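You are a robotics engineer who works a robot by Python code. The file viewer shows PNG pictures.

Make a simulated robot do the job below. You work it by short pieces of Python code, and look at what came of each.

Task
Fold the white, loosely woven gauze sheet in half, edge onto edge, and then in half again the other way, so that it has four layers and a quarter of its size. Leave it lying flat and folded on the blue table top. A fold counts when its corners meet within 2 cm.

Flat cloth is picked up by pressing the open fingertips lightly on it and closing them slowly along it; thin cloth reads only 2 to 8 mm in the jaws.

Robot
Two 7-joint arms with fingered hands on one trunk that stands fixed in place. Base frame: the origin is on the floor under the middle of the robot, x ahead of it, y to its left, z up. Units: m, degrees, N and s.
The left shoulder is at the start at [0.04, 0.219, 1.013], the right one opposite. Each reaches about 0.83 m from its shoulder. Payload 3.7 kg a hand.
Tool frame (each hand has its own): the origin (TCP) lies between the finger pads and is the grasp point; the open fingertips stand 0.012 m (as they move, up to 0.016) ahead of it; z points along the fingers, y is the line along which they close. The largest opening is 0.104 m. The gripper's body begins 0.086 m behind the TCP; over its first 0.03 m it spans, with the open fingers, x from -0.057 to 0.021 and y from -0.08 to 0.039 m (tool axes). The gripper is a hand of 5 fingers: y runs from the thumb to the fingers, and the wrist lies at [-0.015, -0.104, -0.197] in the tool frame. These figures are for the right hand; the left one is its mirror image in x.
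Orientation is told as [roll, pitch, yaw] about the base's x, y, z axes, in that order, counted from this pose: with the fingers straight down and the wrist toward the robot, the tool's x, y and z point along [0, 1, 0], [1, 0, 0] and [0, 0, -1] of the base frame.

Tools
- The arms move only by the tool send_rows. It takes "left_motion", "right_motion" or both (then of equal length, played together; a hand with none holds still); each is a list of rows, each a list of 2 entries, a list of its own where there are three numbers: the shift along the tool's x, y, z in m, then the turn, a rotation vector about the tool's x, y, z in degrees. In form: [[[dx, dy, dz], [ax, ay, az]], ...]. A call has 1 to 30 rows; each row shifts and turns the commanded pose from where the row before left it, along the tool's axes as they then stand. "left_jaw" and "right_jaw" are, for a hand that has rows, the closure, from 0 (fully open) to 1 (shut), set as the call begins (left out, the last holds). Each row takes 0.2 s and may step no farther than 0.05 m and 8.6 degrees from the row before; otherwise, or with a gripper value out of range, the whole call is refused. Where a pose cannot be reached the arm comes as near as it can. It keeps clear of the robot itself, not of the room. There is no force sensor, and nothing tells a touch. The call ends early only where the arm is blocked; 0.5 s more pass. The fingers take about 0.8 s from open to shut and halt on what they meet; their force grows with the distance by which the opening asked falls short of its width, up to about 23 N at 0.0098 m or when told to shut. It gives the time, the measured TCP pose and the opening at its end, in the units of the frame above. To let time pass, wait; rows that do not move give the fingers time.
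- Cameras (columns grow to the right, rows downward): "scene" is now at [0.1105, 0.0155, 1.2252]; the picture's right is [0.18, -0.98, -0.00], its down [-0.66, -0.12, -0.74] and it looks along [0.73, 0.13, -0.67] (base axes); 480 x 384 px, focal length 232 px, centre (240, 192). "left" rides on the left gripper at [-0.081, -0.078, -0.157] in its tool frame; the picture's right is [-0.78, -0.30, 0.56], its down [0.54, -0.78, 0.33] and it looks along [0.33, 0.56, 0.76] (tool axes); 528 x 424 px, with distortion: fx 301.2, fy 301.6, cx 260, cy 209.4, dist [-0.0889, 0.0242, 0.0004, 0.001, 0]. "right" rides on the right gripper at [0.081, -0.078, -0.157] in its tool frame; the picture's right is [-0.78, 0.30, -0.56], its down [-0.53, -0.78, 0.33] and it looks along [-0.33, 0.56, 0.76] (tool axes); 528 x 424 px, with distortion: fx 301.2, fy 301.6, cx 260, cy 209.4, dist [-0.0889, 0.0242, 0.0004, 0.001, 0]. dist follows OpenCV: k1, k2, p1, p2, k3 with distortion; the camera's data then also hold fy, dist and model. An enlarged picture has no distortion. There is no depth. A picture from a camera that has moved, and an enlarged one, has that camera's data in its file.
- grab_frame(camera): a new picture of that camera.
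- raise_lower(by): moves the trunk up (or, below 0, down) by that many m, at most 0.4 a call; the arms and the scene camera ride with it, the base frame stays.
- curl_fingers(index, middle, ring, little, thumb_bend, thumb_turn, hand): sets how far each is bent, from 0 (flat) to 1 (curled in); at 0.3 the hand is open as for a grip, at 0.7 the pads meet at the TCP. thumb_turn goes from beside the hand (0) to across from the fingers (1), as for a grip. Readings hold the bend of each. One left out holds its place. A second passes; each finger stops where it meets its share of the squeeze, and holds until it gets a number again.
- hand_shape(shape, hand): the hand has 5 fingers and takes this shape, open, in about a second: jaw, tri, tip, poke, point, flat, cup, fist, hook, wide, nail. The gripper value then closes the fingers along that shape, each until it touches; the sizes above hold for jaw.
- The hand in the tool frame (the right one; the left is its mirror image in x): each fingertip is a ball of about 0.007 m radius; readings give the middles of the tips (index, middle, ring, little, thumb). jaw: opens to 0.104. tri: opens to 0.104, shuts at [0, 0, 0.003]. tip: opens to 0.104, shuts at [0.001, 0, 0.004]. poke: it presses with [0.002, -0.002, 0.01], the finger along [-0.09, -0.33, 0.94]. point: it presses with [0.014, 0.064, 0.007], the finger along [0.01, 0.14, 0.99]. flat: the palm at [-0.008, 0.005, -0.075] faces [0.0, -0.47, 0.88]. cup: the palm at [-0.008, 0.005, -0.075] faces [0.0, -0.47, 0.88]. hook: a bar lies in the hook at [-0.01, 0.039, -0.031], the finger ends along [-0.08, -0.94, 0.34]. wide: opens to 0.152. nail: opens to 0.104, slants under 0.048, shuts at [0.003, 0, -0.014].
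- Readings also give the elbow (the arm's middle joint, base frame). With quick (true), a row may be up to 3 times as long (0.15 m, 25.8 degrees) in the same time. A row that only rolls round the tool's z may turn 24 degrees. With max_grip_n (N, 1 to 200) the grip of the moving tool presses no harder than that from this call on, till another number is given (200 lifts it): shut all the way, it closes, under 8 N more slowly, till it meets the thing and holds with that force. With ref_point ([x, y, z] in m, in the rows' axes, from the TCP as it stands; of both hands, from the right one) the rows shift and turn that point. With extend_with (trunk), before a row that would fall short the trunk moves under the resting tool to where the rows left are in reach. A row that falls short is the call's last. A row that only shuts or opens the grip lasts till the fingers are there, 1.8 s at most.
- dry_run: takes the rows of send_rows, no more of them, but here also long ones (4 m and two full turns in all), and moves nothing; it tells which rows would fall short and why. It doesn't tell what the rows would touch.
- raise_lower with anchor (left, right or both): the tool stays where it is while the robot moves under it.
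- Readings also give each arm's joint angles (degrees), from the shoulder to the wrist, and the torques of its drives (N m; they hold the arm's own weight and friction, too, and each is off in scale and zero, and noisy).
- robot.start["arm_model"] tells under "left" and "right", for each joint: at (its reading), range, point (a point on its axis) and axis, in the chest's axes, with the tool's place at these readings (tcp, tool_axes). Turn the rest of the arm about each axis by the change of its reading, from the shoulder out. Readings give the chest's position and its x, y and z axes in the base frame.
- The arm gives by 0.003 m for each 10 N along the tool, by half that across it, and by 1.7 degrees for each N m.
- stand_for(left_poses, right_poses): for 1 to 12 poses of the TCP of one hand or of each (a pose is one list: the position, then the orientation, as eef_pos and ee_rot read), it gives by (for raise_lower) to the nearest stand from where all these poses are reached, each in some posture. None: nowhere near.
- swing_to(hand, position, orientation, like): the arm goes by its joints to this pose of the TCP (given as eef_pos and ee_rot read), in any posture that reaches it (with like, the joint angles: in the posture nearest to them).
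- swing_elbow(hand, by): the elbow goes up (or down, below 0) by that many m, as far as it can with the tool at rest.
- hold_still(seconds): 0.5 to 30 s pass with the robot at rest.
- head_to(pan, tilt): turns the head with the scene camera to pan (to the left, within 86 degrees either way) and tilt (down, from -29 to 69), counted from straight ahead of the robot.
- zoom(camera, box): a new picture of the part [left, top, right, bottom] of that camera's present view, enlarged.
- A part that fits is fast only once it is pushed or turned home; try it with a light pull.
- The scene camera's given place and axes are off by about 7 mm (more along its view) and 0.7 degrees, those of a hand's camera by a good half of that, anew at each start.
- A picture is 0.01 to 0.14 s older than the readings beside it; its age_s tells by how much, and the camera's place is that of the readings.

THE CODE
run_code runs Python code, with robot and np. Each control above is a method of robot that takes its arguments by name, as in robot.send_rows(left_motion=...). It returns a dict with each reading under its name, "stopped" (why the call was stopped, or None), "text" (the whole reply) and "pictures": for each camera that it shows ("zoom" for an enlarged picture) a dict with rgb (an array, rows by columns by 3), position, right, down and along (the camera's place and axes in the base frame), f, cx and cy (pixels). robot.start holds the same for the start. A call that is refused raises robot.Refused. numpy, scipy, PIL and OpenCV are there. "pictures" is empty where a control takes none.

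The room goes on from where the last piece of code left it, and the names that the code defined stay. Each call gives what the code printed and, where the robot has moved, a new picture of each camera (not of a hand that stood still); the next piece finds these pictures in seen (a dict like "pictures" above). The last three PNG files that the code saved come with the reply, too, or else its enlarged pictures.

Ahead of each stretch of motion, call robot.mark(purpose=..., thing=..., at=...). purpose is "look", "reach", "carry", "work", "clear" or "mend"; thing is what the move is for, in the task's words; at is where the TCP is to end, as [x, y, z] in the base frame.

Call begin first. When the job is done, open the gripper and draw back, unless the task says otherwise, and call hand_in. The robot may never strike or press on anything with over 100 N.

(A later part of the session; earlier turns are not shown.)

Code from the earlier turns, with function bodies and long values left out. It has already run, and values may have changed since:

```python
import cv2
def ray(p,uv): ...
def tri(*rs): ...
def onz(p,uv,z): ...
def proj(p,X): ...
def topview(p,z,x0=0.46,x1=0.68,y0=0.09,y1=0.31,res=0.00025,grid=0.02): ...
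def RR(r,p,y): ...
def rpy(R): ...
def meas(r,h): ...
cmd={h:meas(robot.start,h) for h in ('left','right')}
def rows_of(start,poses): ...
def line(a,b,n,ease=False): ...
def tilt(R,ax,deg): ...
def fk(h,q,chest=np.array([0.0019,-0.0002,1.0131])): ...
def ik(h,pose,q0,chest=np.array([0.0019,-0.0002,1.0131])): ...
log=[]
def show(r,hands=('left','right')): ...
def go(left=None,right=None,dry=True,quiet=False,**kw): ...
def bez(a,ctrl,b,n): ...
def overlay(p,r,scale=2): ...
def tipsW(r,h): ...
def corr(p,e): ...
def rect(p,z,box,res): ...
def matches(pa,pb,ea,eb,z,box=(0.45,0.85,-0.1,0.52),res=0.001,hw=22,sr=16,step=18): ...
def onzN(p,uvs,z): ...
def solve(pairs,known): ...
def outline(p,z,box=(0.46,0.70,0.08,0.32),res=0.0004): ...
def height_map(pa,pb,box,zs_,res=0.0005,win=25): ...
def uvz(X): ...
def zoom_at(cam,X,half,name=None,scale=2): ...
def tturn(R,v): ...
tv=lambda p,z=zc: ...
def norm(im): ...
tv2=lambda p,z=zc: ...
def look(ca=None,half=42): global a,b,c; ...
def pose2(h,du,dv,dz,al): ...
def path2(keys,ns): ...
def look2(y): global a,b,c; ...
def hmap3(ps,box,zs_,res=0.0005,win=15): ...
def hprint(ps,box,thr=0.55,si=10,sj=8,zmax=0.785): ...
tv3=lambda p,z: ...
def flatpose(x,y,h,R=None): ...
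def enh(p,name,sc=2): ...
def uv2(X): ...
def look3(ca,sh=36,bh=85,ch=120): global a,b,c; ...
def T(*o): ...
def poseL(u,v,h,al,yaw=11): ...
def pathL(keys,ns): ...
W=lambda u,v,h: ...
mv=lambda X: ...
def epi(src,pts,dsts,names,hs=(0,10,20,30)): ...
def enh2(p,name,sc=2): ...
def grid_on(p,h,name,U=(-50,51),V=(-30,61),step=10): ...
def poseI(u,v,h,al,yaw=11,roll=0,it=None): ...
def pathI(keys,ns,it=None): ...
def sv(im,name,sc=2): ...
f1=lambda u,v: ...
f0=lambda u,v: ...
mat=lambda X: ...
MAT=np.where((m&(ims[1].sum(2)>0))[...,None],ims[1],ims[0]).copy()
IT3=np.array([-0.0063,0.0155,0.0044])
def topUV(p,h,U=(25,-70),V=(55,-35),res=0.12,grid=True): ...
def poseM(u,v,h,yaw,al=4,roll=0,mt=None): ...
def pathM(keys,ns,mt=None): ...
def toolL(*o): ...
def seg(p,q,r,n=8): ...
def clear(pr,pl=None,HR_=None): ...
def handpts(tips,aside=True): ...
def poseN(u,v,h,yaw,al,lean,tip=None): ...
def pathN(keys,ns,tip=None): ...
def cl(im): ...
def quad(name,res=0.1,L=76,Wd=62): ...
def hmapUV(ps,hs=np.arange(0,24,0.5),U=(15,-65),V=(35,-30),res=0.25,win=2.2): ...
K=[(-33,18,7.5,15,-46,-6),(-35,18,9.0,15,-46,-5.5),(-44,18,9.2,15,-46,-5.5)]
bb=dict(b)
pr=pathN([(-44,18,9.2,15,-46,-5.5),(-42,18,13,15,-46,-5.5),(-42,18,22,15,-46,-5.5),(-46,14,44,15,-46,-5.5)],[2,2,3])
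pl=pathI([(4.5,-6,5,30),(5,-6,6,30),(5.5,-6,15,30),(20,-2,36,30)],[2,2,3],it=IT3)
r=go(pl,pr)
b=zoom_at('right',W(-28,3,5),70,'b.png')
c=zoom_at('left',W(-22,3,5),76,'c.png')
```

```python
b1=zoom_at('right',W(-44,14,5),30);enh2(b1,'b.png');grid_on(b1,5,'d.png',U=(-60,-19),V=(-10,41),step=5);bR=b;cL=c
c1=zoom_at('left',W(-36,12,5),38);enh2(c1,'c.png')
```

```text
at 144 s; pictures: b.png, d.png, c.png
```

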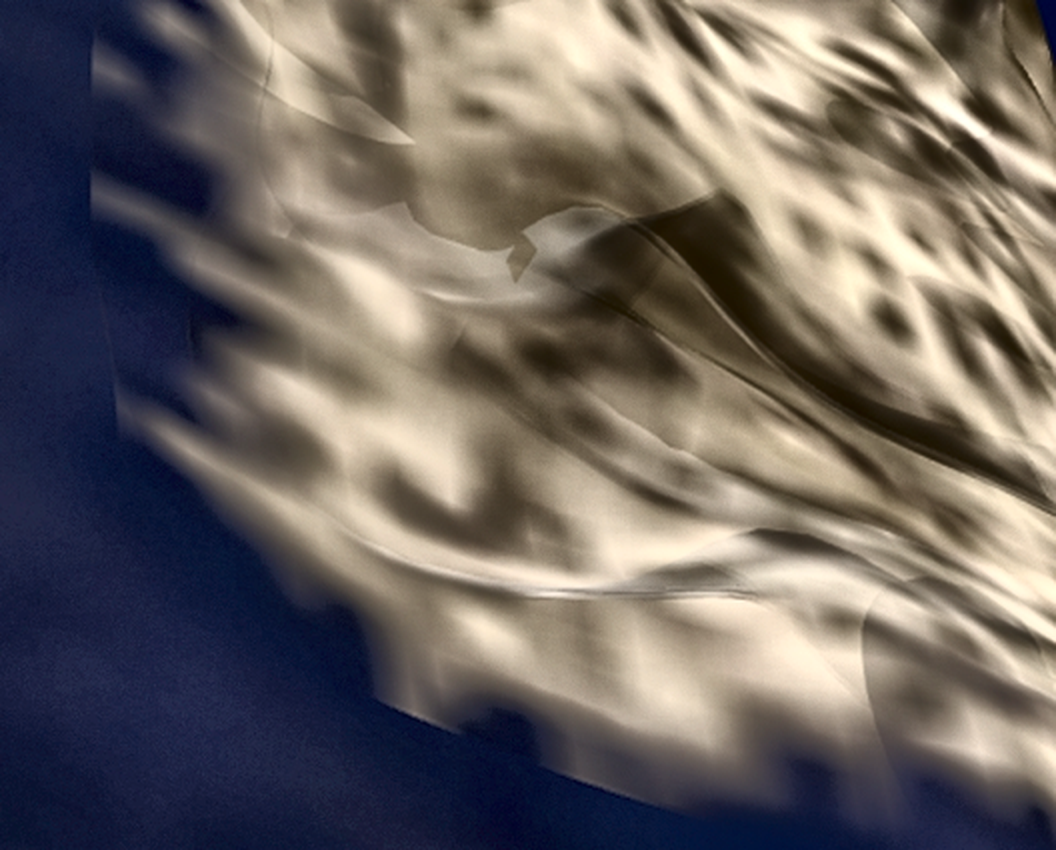

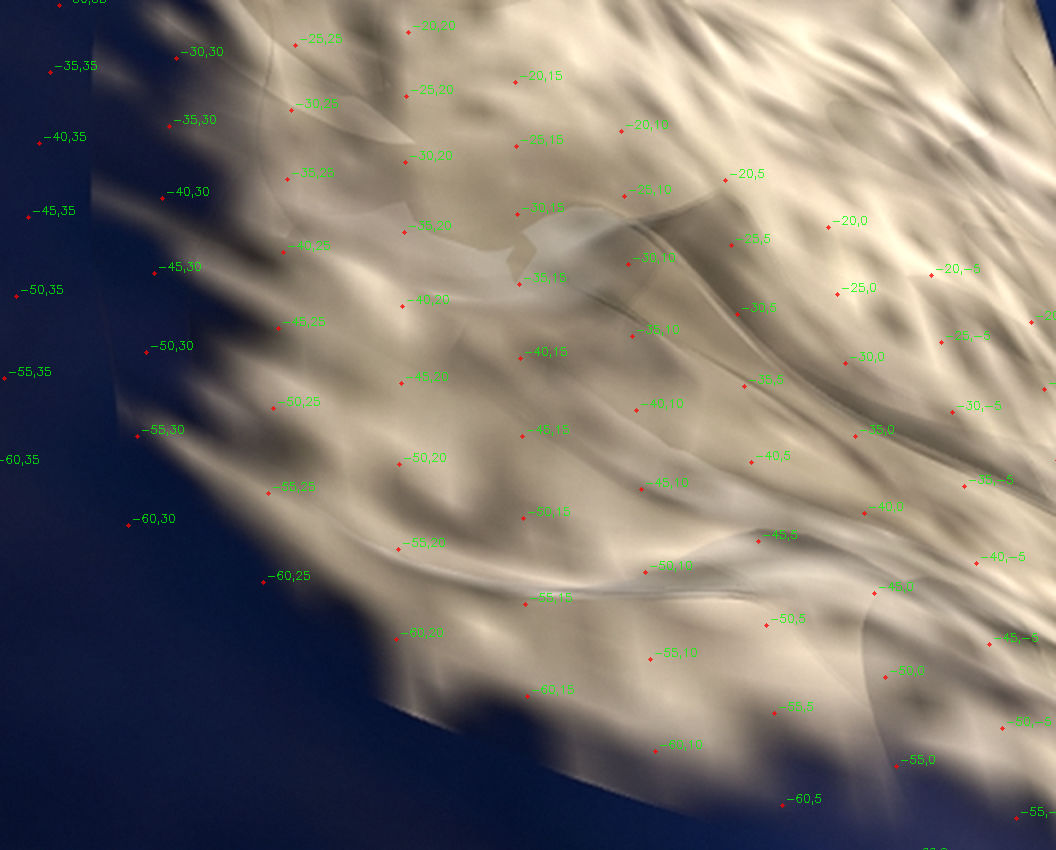

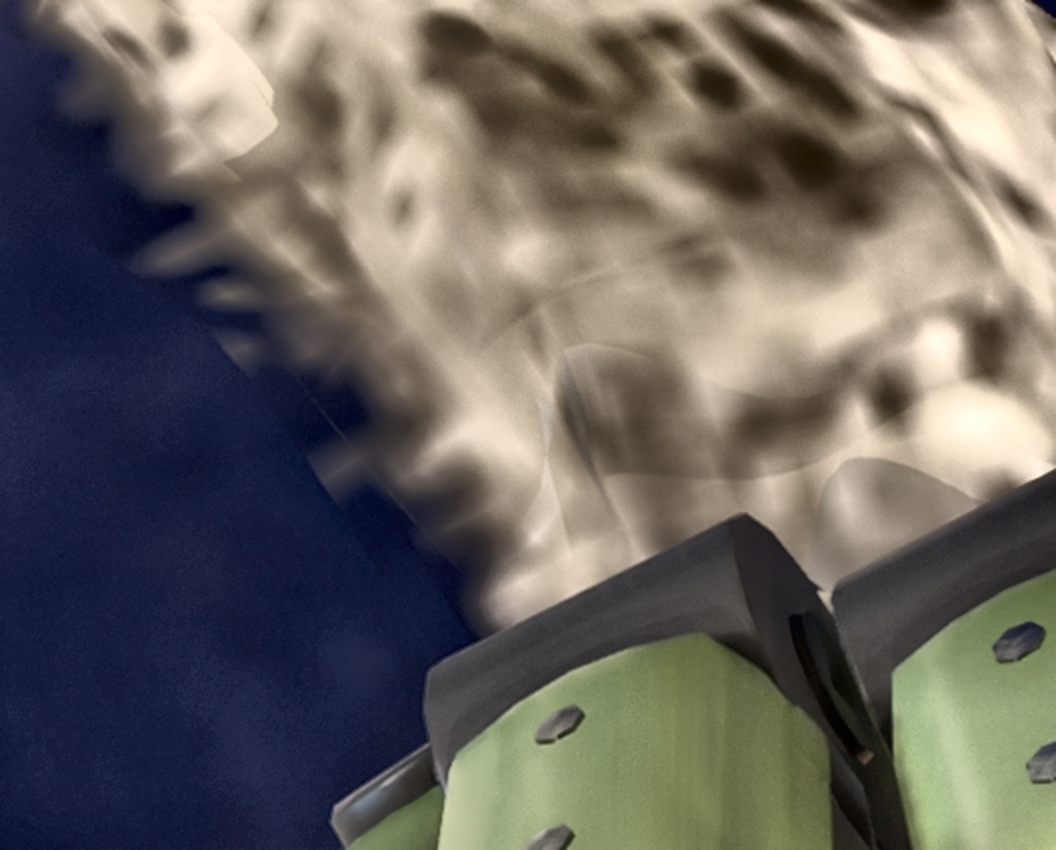

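```python
pr=bez(cmd['right'],[poseN(-62,-15,62,32,-44,-3)[0]],poseN(-58,-62,66,52,-42,0),8)
print([clear(P,cmd['left'])[0] for P in pr])
robot.mark(purpose="clear",thing="gauze sheet",at=list(map(float,pr[-1][0])))
r=go(right=pr)
a=zoom_at('scene',W(-24,3,5),18,'a.png');b=zoom_at('right',W(-26,3,5),55,'b.png');c=zoom_at('left',W(-24,3,5),70,'c.png')
```

```text
[50, 54, 58, 59, 59, 59, 60, 61]
t 147.2 stopped None
right pos [0.5312 0.0524 0.8168] err mm [1.2 0.6 0.1] rot [-0.3, -42.4, 51.9] w 0.0882 bend [0.74, 0.74, 0.74, 0.73, 0.55, 0.12]
   tips tool [[0.005, -0.002, -0.002], [-0.0107, -0.001, -0.0036], [-0.0258, -0.0022, -0.0072], [0.0949, -0.0082, -0.0539]] tip z [0.8169 0.8188 0.8207 0.832  0.8507]
   q [59.4, 34.5, -73.9, 105.4, 20.9, -20.8, 45.0] tau [12.95, -0.27, 6.78, 2.55, -0.31, 0.65, -0.02]
at 147 s; pictures: scene, right, a.png, b.png, c.png
```

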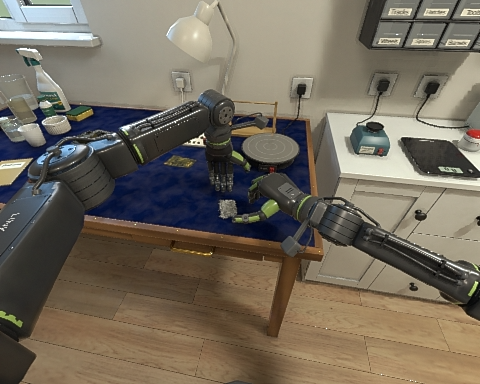

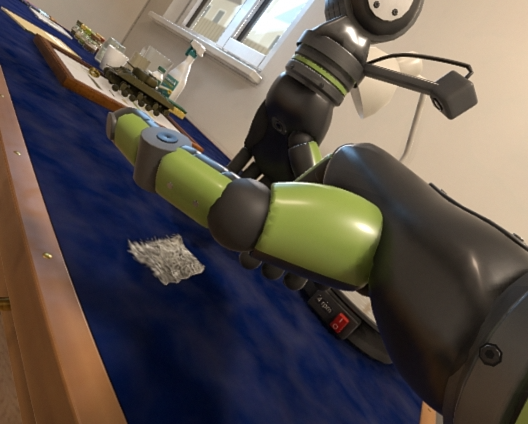

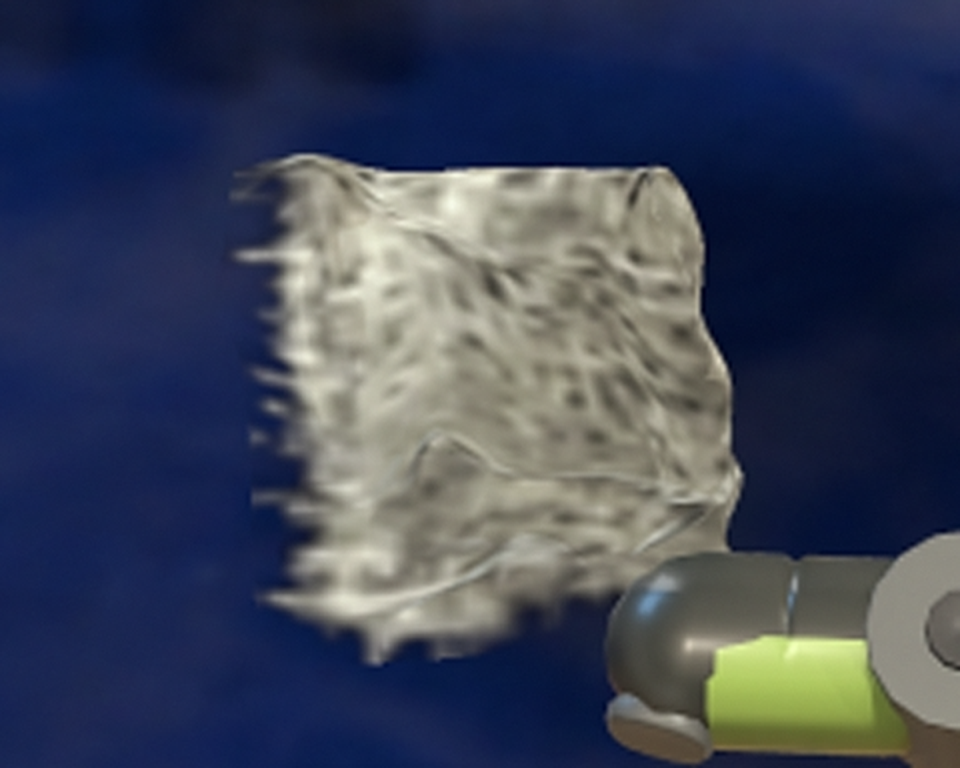

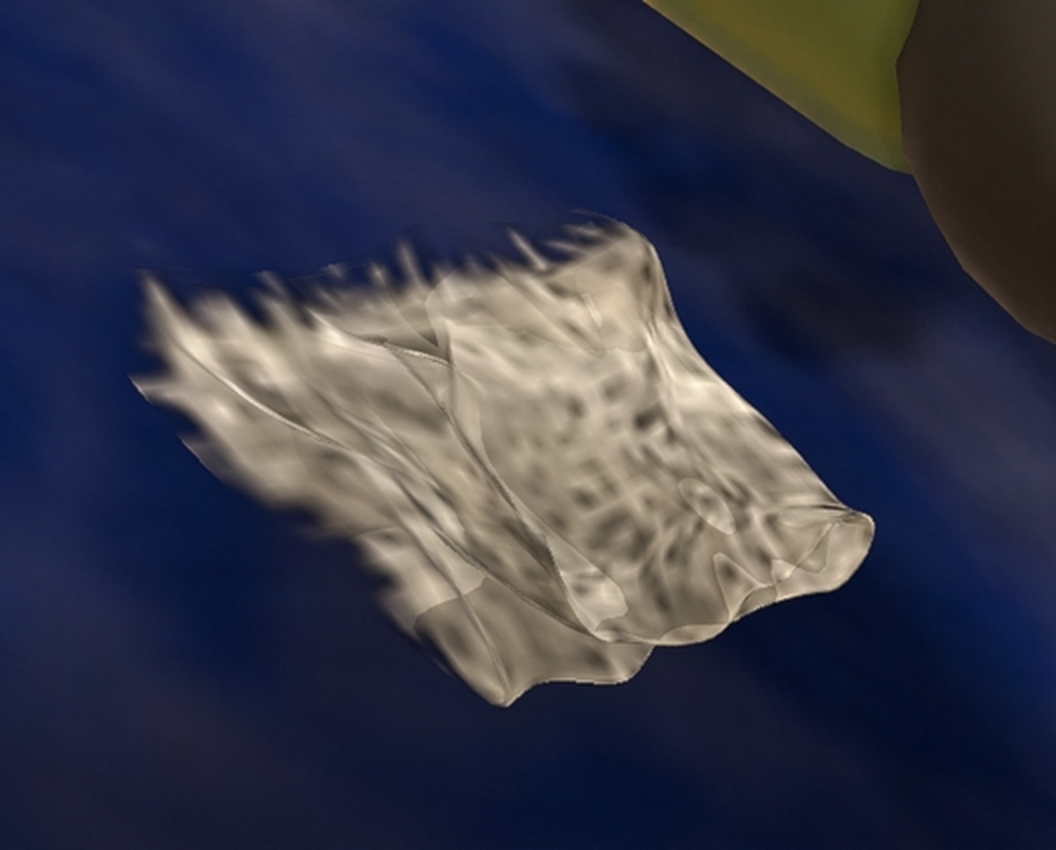

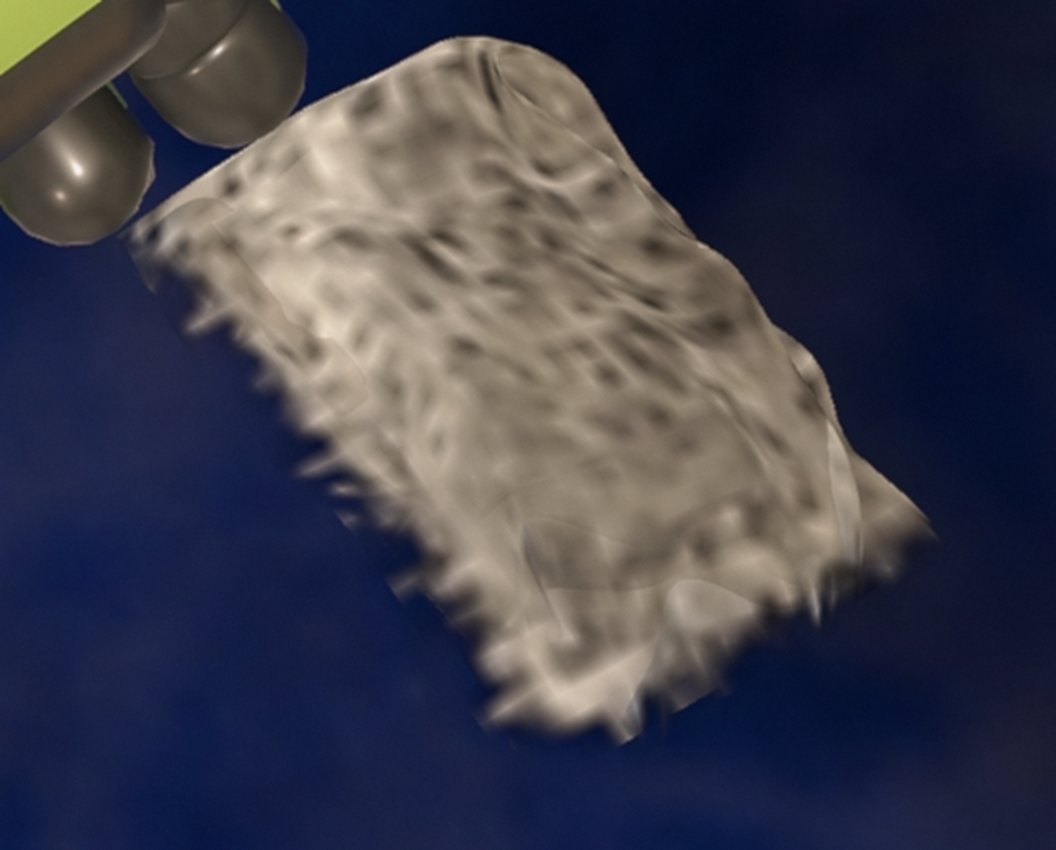

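```python
print('FT spike A2',T((a,(258,598)),(b,(142,270)),(c,(482,722)),(bR,(252,462))))
print('FT spike A',T((a,(375,665)),(b,(132,378)),(c,(625,743)),(bR,(370,592))))
print('long spike',T((a,(235,256)),(b,(510,230)),(c,(185,333)),(bR,(240,162))))
print('fold free top',T((a,(305,153)),(b,(625,222)),(bR,(320,105))))
print('arch top',T((a,(440,433)),(b,(447,345)),(bR,(510,373))))
print('fold crease',T((a,(657,168)),(b,(868,515)),(c,(480,38)),(bR,(638,277))))
print('far crease end',T((b,(503,707)),(c,(938,540)),(bR,(793,691))))
print('near crease end',T((b,(600,635)),(c,(862,570)),(bR,(790,555)),(a,(735,480))))
bz=zoom_at('right',W(-42,14,5),26);enh2(bz,'b.png');cz=zoom_at('left',W(-43,12,5),32);enh2(cz,'c.png')
sv(np.hstack([cl(topUV(p,5,U=(-15,-66),V=(36,-10),res=0.08)) for p in (a,cz,b1)]),'top.png',1)
```

```text
FT spike A2 (array([-49.8,  28. ,   1. ]), array([0.7, 1. , 1.5, 2.1]))
FT spike A (array([-58. ,  16.1,  -0.1]), array([1. , 1.1, 1.5, 2.1]))
long spike (array([-0.2, 33.2,  1.3]), array([0.8, 0.9, 1.2, 1.9]))
fold free top (array([ 8.7, 27.4,  7.4]), array([2.7, 1.9, 1.7]))
arch top (array([-35.3,   9.3,  10.1]), array([0.7, 1.5, 1.6]))
fold crease (array([  9.9, -13.2,   4.5]), array([0.6, 1.4, 1.2, 1.5]))
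far crease end (array([-51.6, -23.7,   2.9]), array([0.7, 1.6, 1.9]))
near crease end (array([-45.9, -20.9,  11.4]), array([3.7, 2.9, 3.3, 1.8]))
at 147 s; pictures: b.png, c.png, top.png
```

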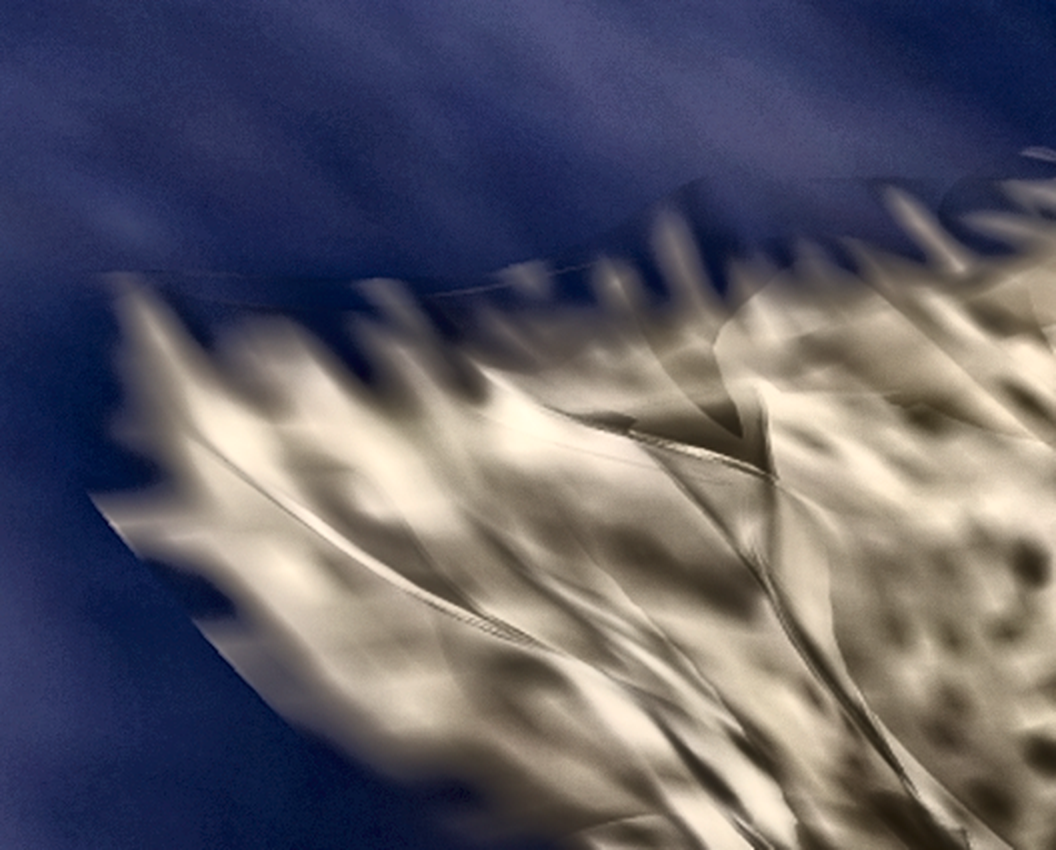

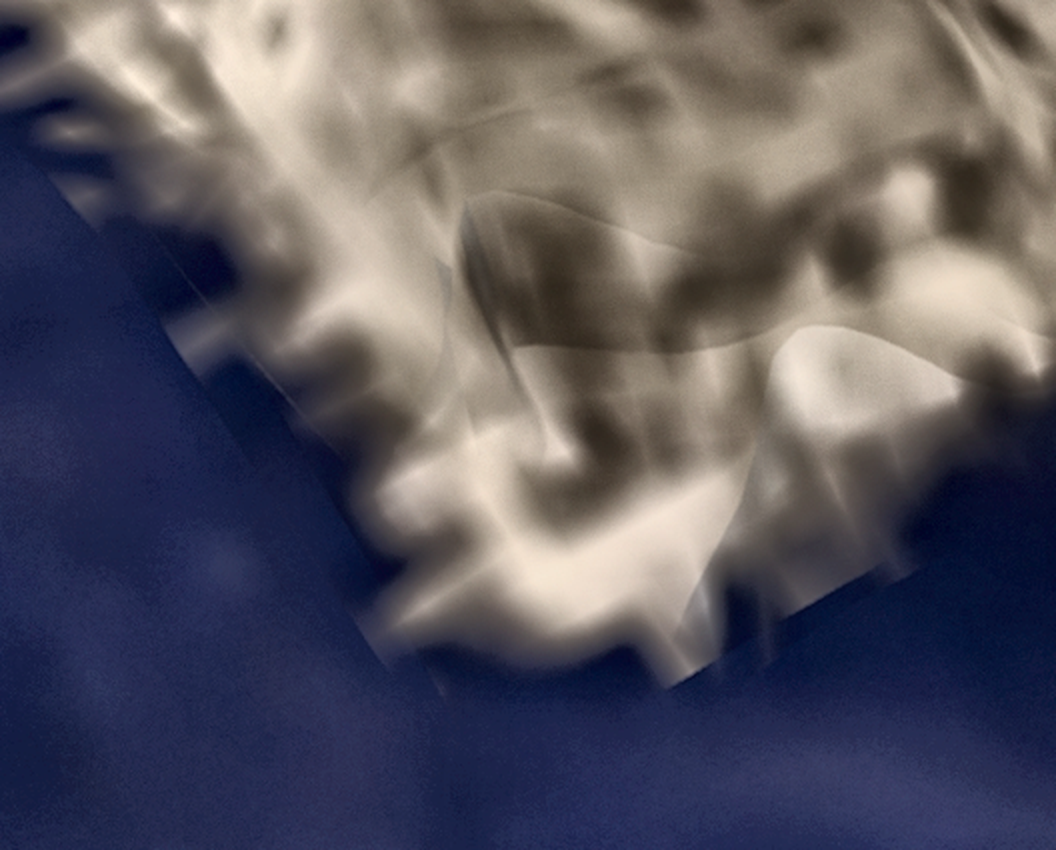

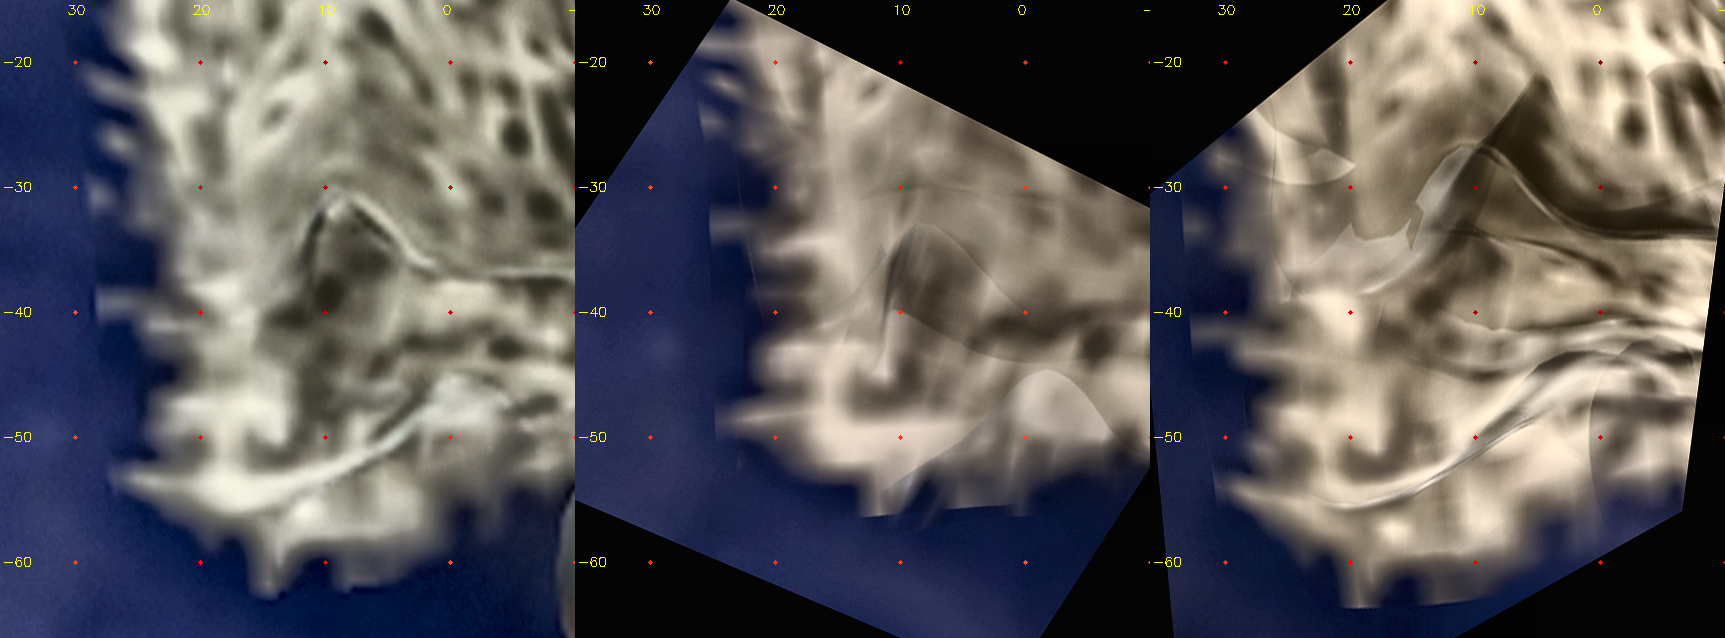

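```python
aP,bP,cP=a,b,c
p0=cmd['left']
ps=bez(p0,[poseI(3,-1,26,27,roll=-3,it=IT3)[0]],poseI(0,-1,12,25,roll=-4,it=IT3),5)
ps+=line(ps[-1],poseI(0,-1,6.3,25,roll=-4,it=IT3),2)
ps+=line(ps[-1],poseI(-7,1,6.3,25,roll=-4,it=IT3),4)
for P in (ps[6],ps[-1]): print(uv2(P[0]+np.array(log[-1]['left_fingertips'])@P[1].T).tolist())
print([clear(cmd['right'],P)[0] for P in ps])
robot.mark(purpose="work",thing="gauze sheet",at=list(map(float,ps[-1][0])))
r=go(ps)
print(uv2(tipsW(r,'left')))
a=zoom_at('scene',W(-24,3,5),18,'a.png');b=zoom_at('right',W(-26,3,5),55,'b.png');c=zoom_at('left',W(-28,3,5),76,'c.png')
print('FT spike A2 prev',[ (proj(p,W(-49.8,28,1))[0]*2).round() for p in (a,b,c)])
```

```text
[[0.3, -0.9, 5.7], [-0.5, 16.1, 5.0], [1.5, 32.7, 7.8], [9.1, 47.4, 16.2], [40.6, -48.3, 48.3]]
[[-6.7, 1.1, 5.7], [-7.5, 18.1, 5.0], [-5.5, 34.7, 7.8], [2.1, 49.4, 16.2], [33.6, -46.3, 48.3]]
[56, 50, 45, 42, 40, 40, 40, 39, 37, 36, 35]
t 150.2 stopped None
left pos [0.5498 0.1274 0.7696] err mm [ 0.7 -1.1  2.5] rot [-4.0, 25.0, 11.0] w 0.0592 bend [0.63, 0.64, 0.63, 0.62, 0.92, 0.12]
   tips tool [[-0.0062, 0.016, 0.0048], [0.0109, 0.0156, 0.0046], [0.0272, 0.0162, 0.0001], [-0.0565, 0.0356, -0.0471]] tip z [0.7589 0.7582 0.7609 0.7694 0.8007]
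   q [81.3, 29.9, -79.9, 79.5, 72.7, -85.3, 61.8] tau [13.03, 0.06, 3.46, 1.74, -0.34, -0.13, -0.08]
[[ -6.3  -0.1   8.3]
 [ -7.   17.    7.5]
 [ -5.1  33.6  10.3]
 [  2.6  48.3  18.8]
 [ 34.9 -46.6  50.1]]
FT spike A2 prev [array([251., 613.]), array([156., 270.]), array([439., 728.])]
at 150 s; pictures: scene, left, a.png, b.png, c.png
```

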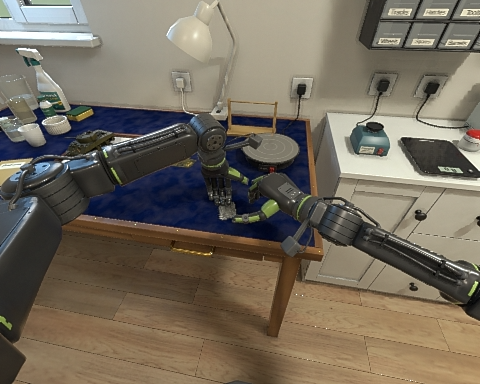

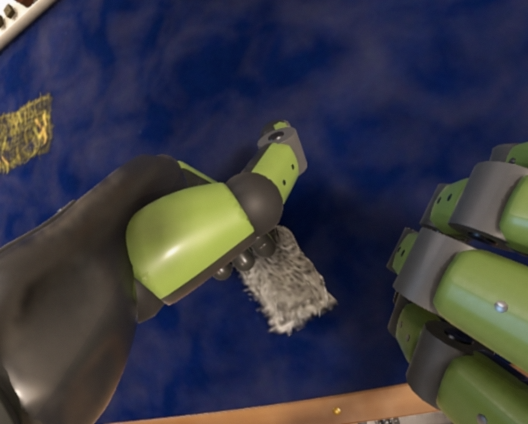

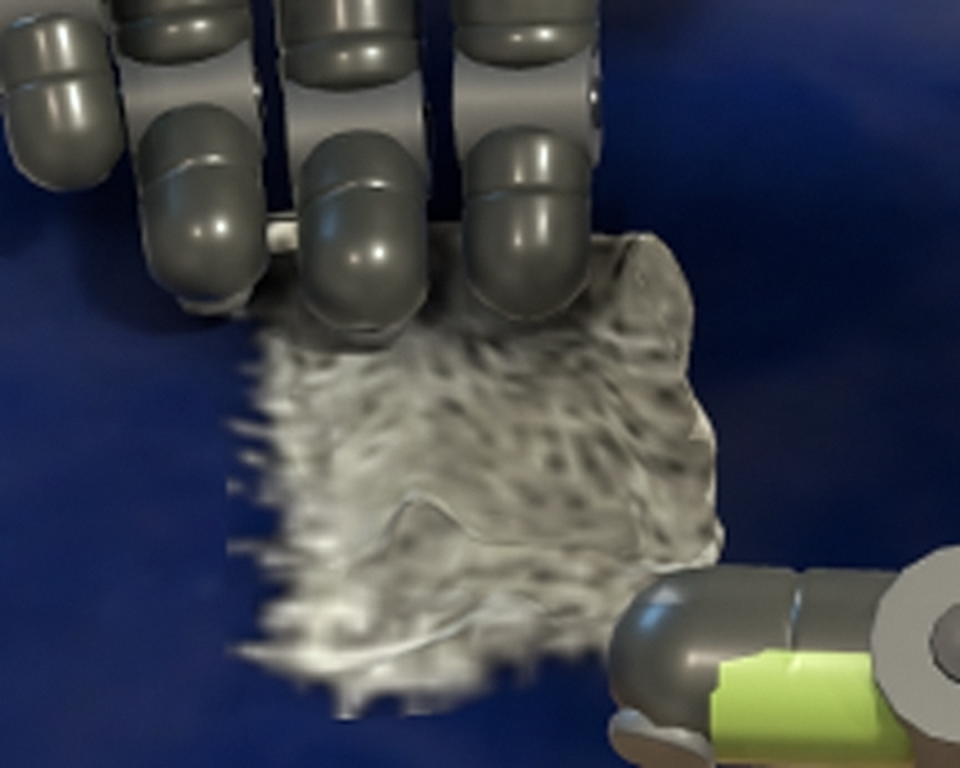

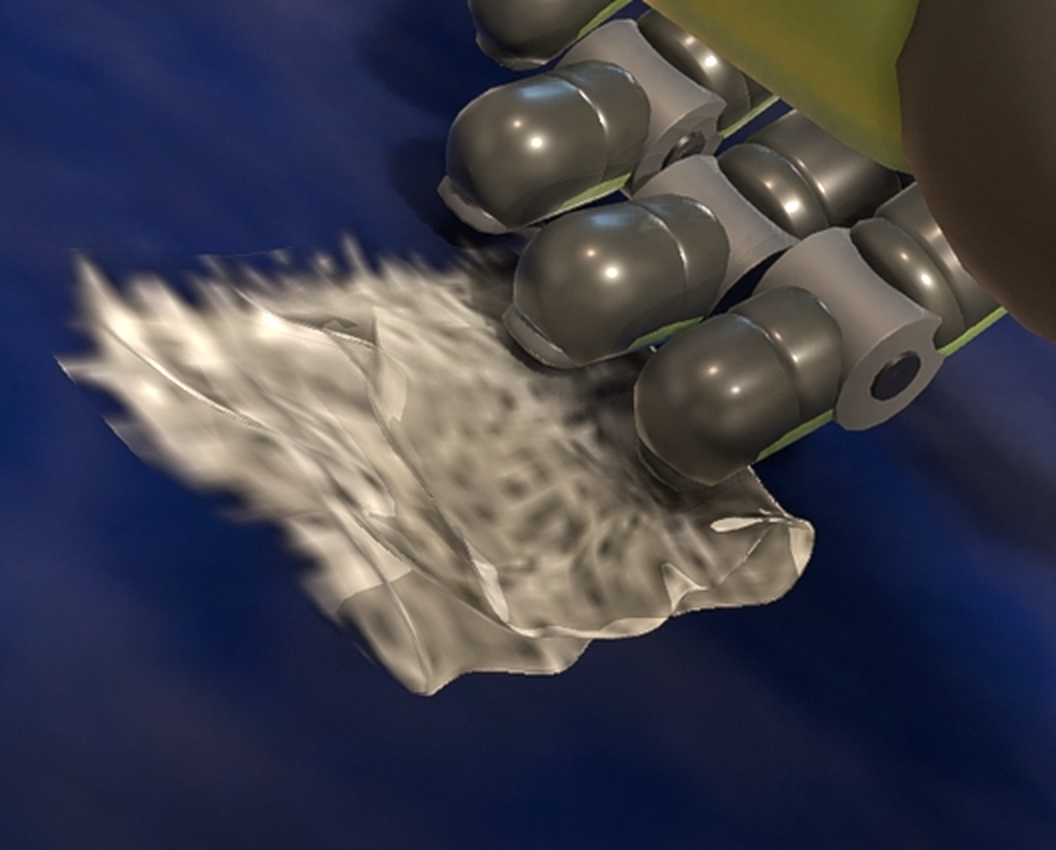

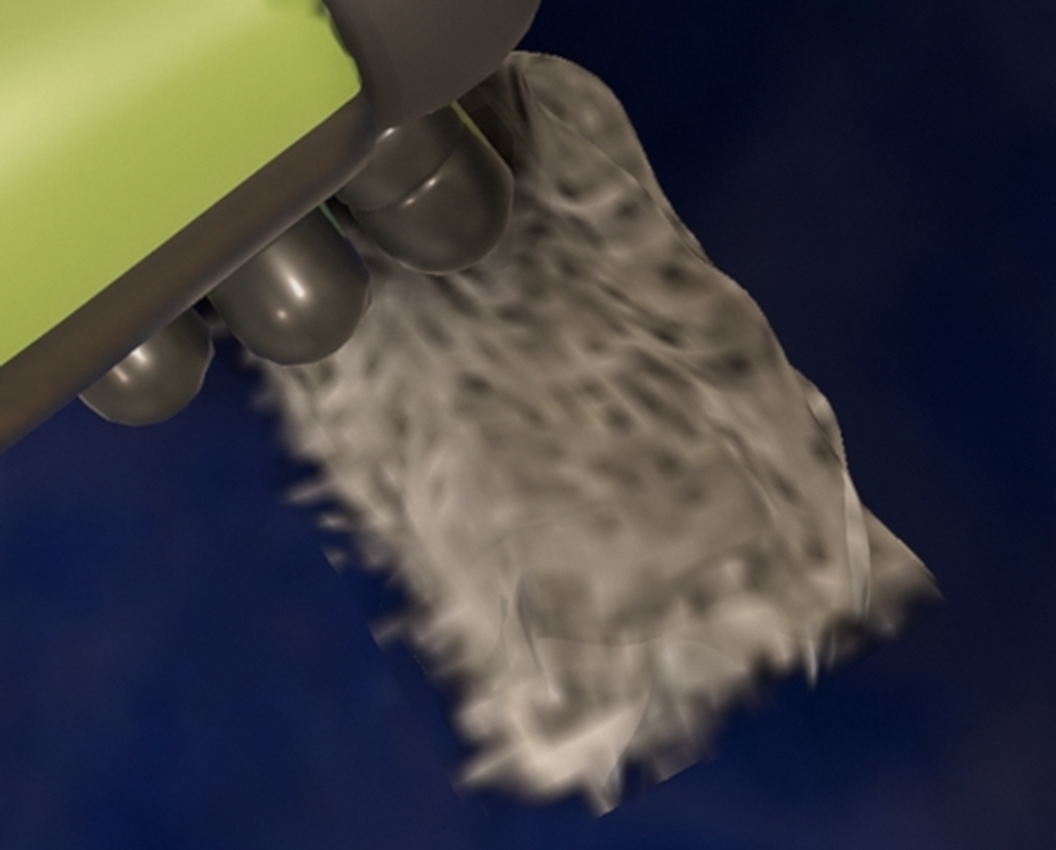

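```python
cz2=zoom_at('left',W(-50,5,5),44);bz2=zoom_at('right',W(-49,8,5),30);az2=zoom_at('scene',W(-48,8,5),12)
def quad2(name,res=0.06,L=42,Wd=62):
    du=np.arange(L-8,-8,-res);dv=np.arange(-6,Wd-6,res);DV,DU=np.meshgrid(dv,du)
    s={'NT':DU,'NL':DU,'FT':141-DU,'FL':139-DU}[name];t={'NT':103-DV,'NL':DV,'FT':103-DV,'FL':DV}[name]
    im=cv2.remap(MAT,((110-t)/0.167).astype(np.float32),((150-s)/0.167).astype(np.float32),cv2.INTER_CUBIC).copy()
    cv2.putText(im,name,(10,30),0,1,(255,255,0),2)
    for k in range(0,34,10): cv2.putText(im,str(k),(2,int((L-8-k)/res)+4),0,0.45,(255,255,0),1)
    for k in range(0,56,10): cv2.putText(im,str(k),(int((k+6)/res)-6,im.shape[0]-6),0,0.45,(255,255,0),1)
    return im
T1=cl(topUV(cz2,5,U=(-25,-67),V=(33,-29),res=0.06));T2=cl(topUV(cP,5,U=(-20,-62),V=(31,-31),res=0.06))
q1,q2=cl(quad2('NL')),cl(quad2('FL'));hh=min(x.shape[0] for x in (T1,T2,q1,q2));ww=min(x.shape[1] for x in (T1,T2,q1,q2))
sv(np.vstack([np.hstack([T1[:hh,:ww],q1[:hh,:ww]]),np.hstack([cl(topUV(az2,5,U=(-25,-67),V=(35,-27),res=0.06))[:hh,:ww],q2[:hh,:ww]])]),'top.png',1)
enh2(bz2,'b.png')
```

```text
at 150 s; pictures: b.png
```

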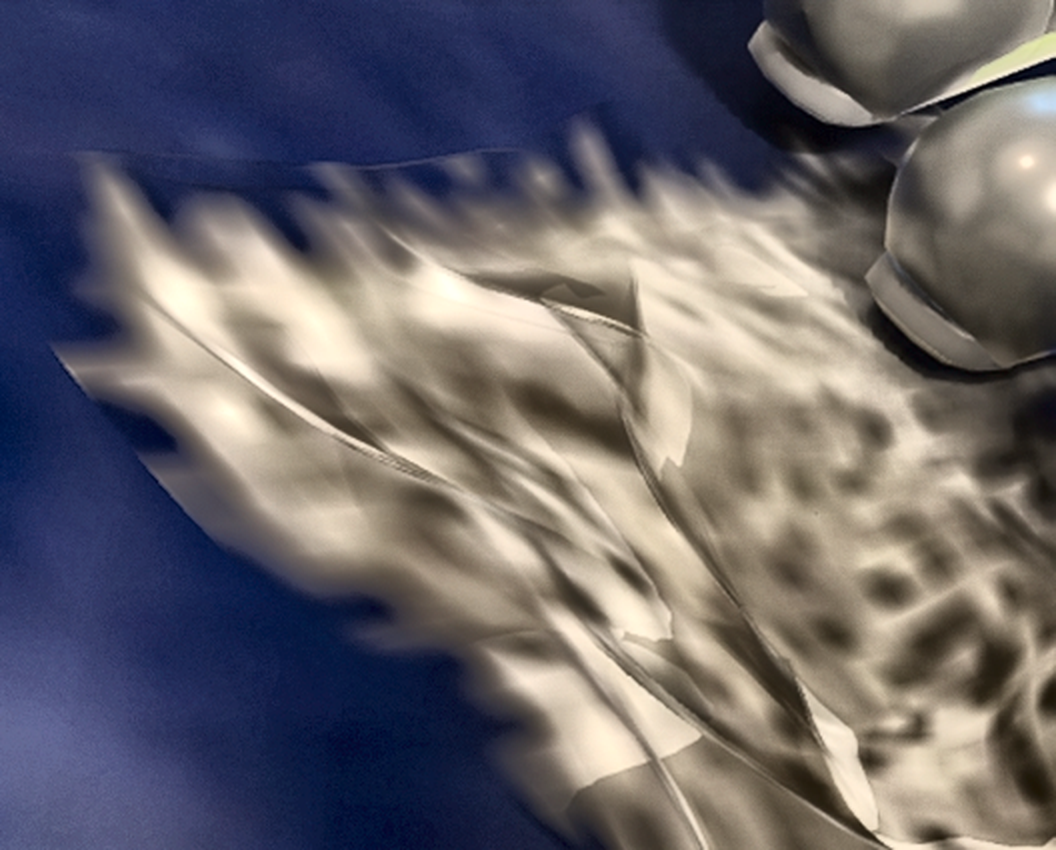

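View /workdir/runs/start0/top.png

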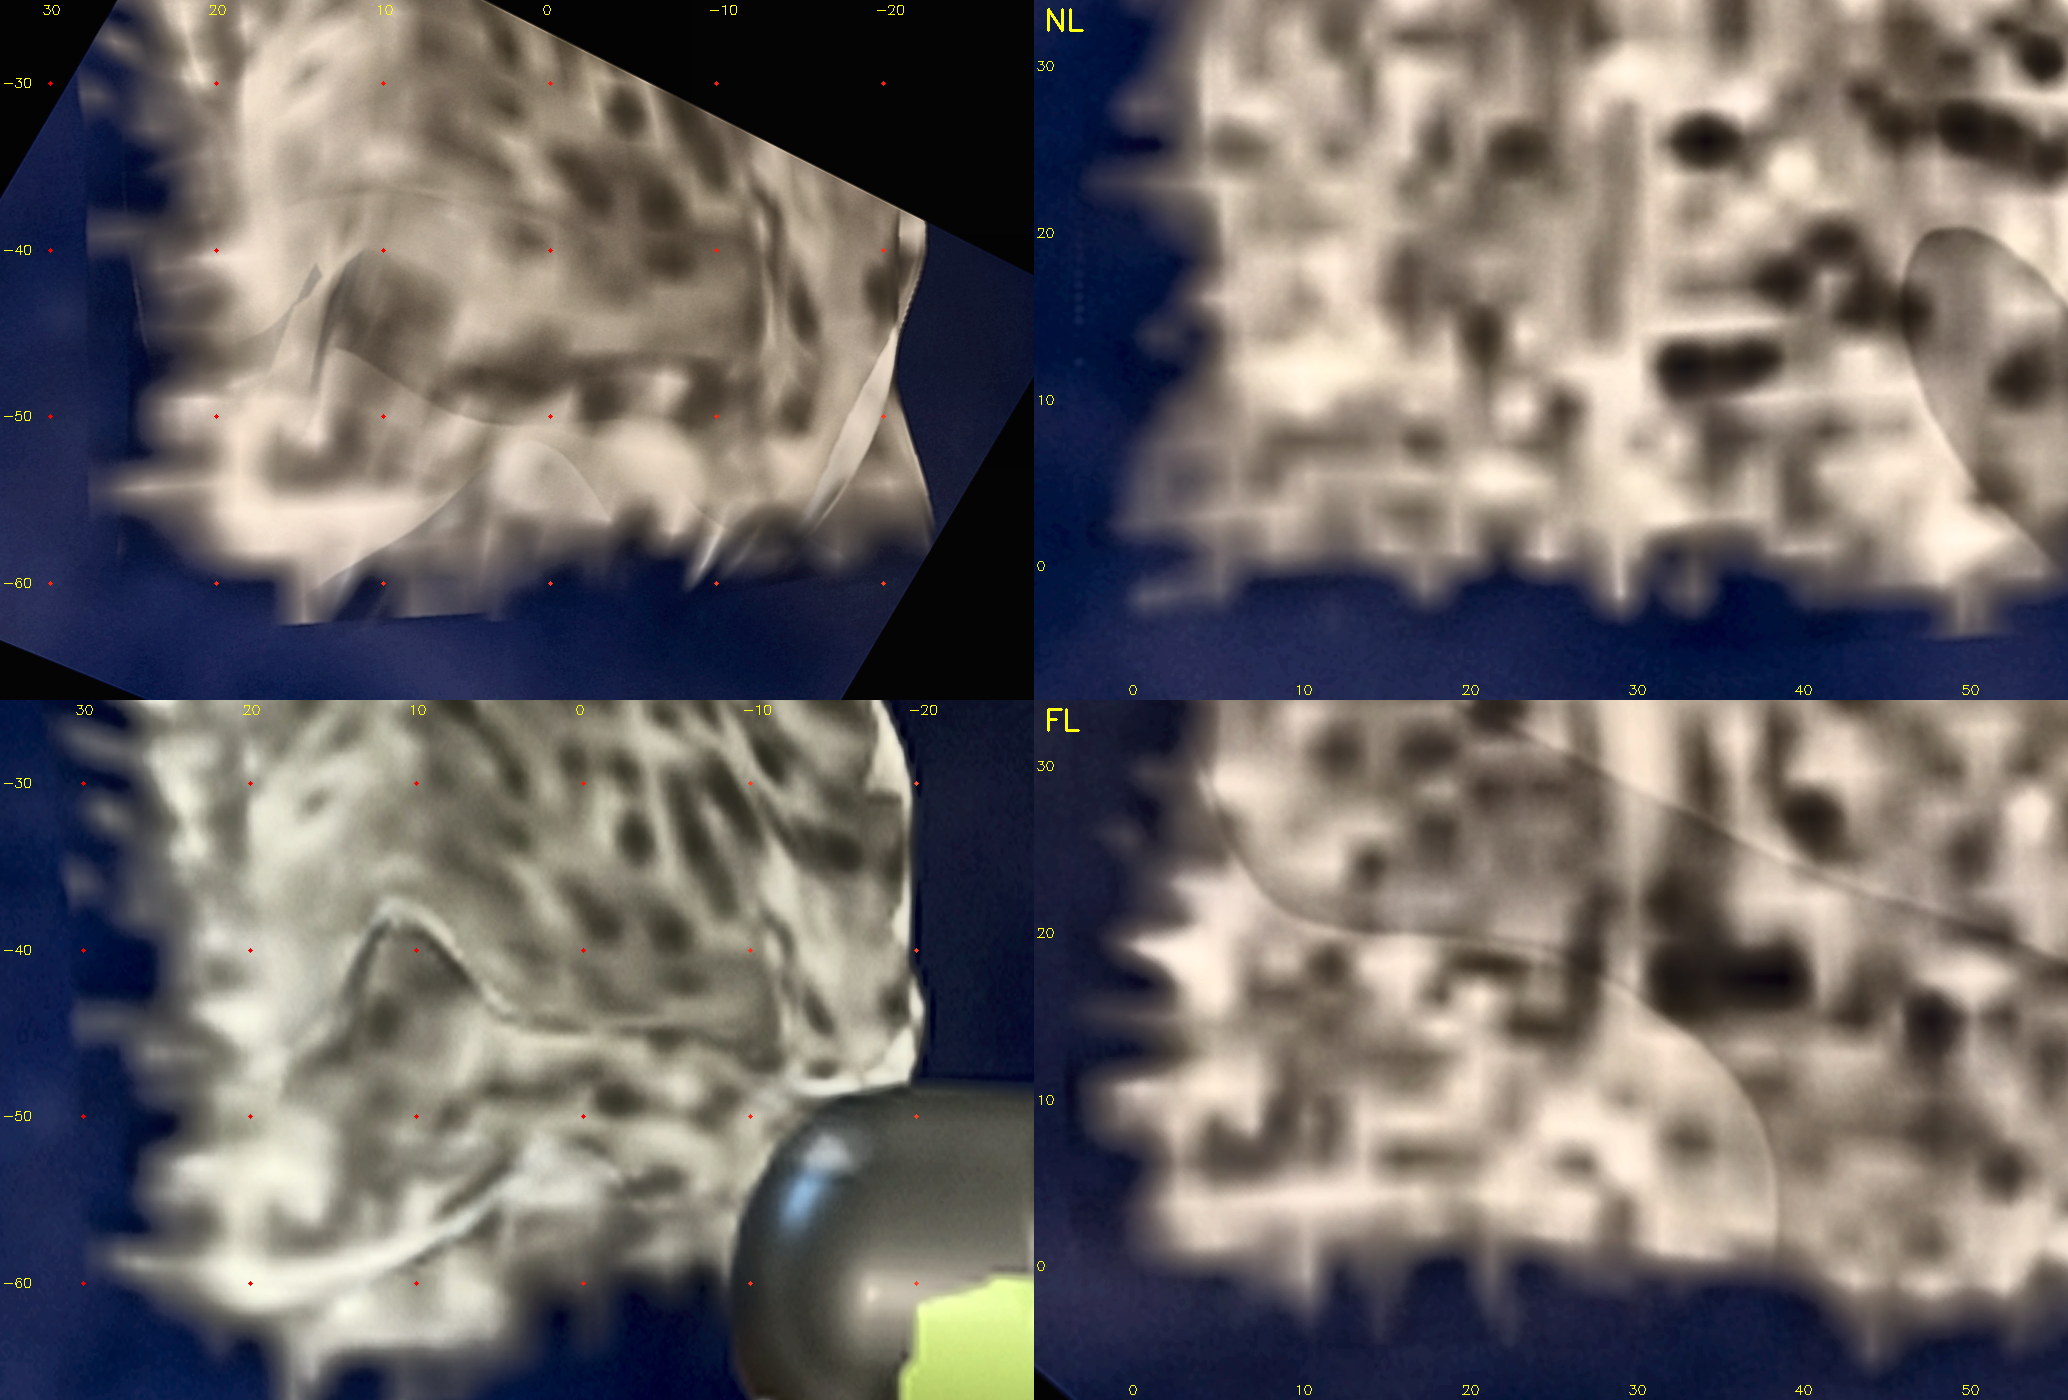

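```python
pl=line(cmd['left'],poseI(-6.5,1,16,25,roll=-4,it=IT3),3)
pl+=bez(pl[-1],[poseI(-6,4,50,25,roll=-3,it=IT3)[0]],poseI(-8,25,75,20,roll=0,it=IT3),7)
pr=bez(cmd['right'],[cmd['right'][0]+np.array([-0.01,-0.04,0.06])],(np.array([0.49,-0.10,0.93]),RR(0,-32,45)),10)
print([clear(P,Q)[0] for P,Q in zip(pr,pl)])
robot.mark(purpose="clear",thing="gauze sheet",at=list(map(float,pl[-1][0])))
r=go(pl,pr,right_jaw=0.0)
a=zoom_at('scene',W(-28,4,5),18,'a.png');c=zoom_at('left',W(-28,4,5),62,'c.png')
sv(np.hstack([cl(topUV(p,5,U=(14,-68),V=(38,-30),res=0.1)) for p in (a,c)]),'top.png',1)
```

```text
[40, 46, 49, 55, 64, 72, 80, 91, 104, 116]
t 152.7 stopped None
left pos [0.5429 0.1525 0.8353] err mm [-0.1  1.1  0.2] rot [0.0, 19.9, 11.5] w 0.0592 bend [0.63, 0.63, 0.63, 0.62, 0.92, 0.12]
   tips tool [[-0.0062, 0.016, 0.0048], [0.0109, 0.0156, 0.0046], [0.0272, 0.0162, 0.0001], [-0.0565, 0.0356, -0.0471]] tip z [0.8253 0.8257 0.8297 0.8397 0.8675]
   q [89.0, 33.4, -80.0, 86.2, 73.1, -91.6, 62.6] tau [13.93, -1.44, 3.64, 0.57, -0.46, 0.09, -0.07]
right pos [ 0.4895 -0.1025  0.9271] err mm [-0.5 -2.5 -2.9] rot [0.1, -32.4, 44.7] w 0.1004 bend [0.3, 0.3, 0.3, 0.33, 0.18, 0.97]
   tips tool [[0.0056, 0.058, 0.0029], [-0.0113, 0.0591, 0.0035], [-0.0276, 0.0592, -0.0007], [0.0002, -0.0602, 0.0006]] tip z [0.9557 0.9558 0.9594 0.9711 0.8943]
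   q [87.6, 63.1, -81.7, 123.7, 62.3, -30.6, 32.3] tau [11.17, -0.31, 6.34, -0.3, -0.26, 0.94, -0.12]
at 153 s; pictures: scene, right, left, a.png, c.png, top.png
```

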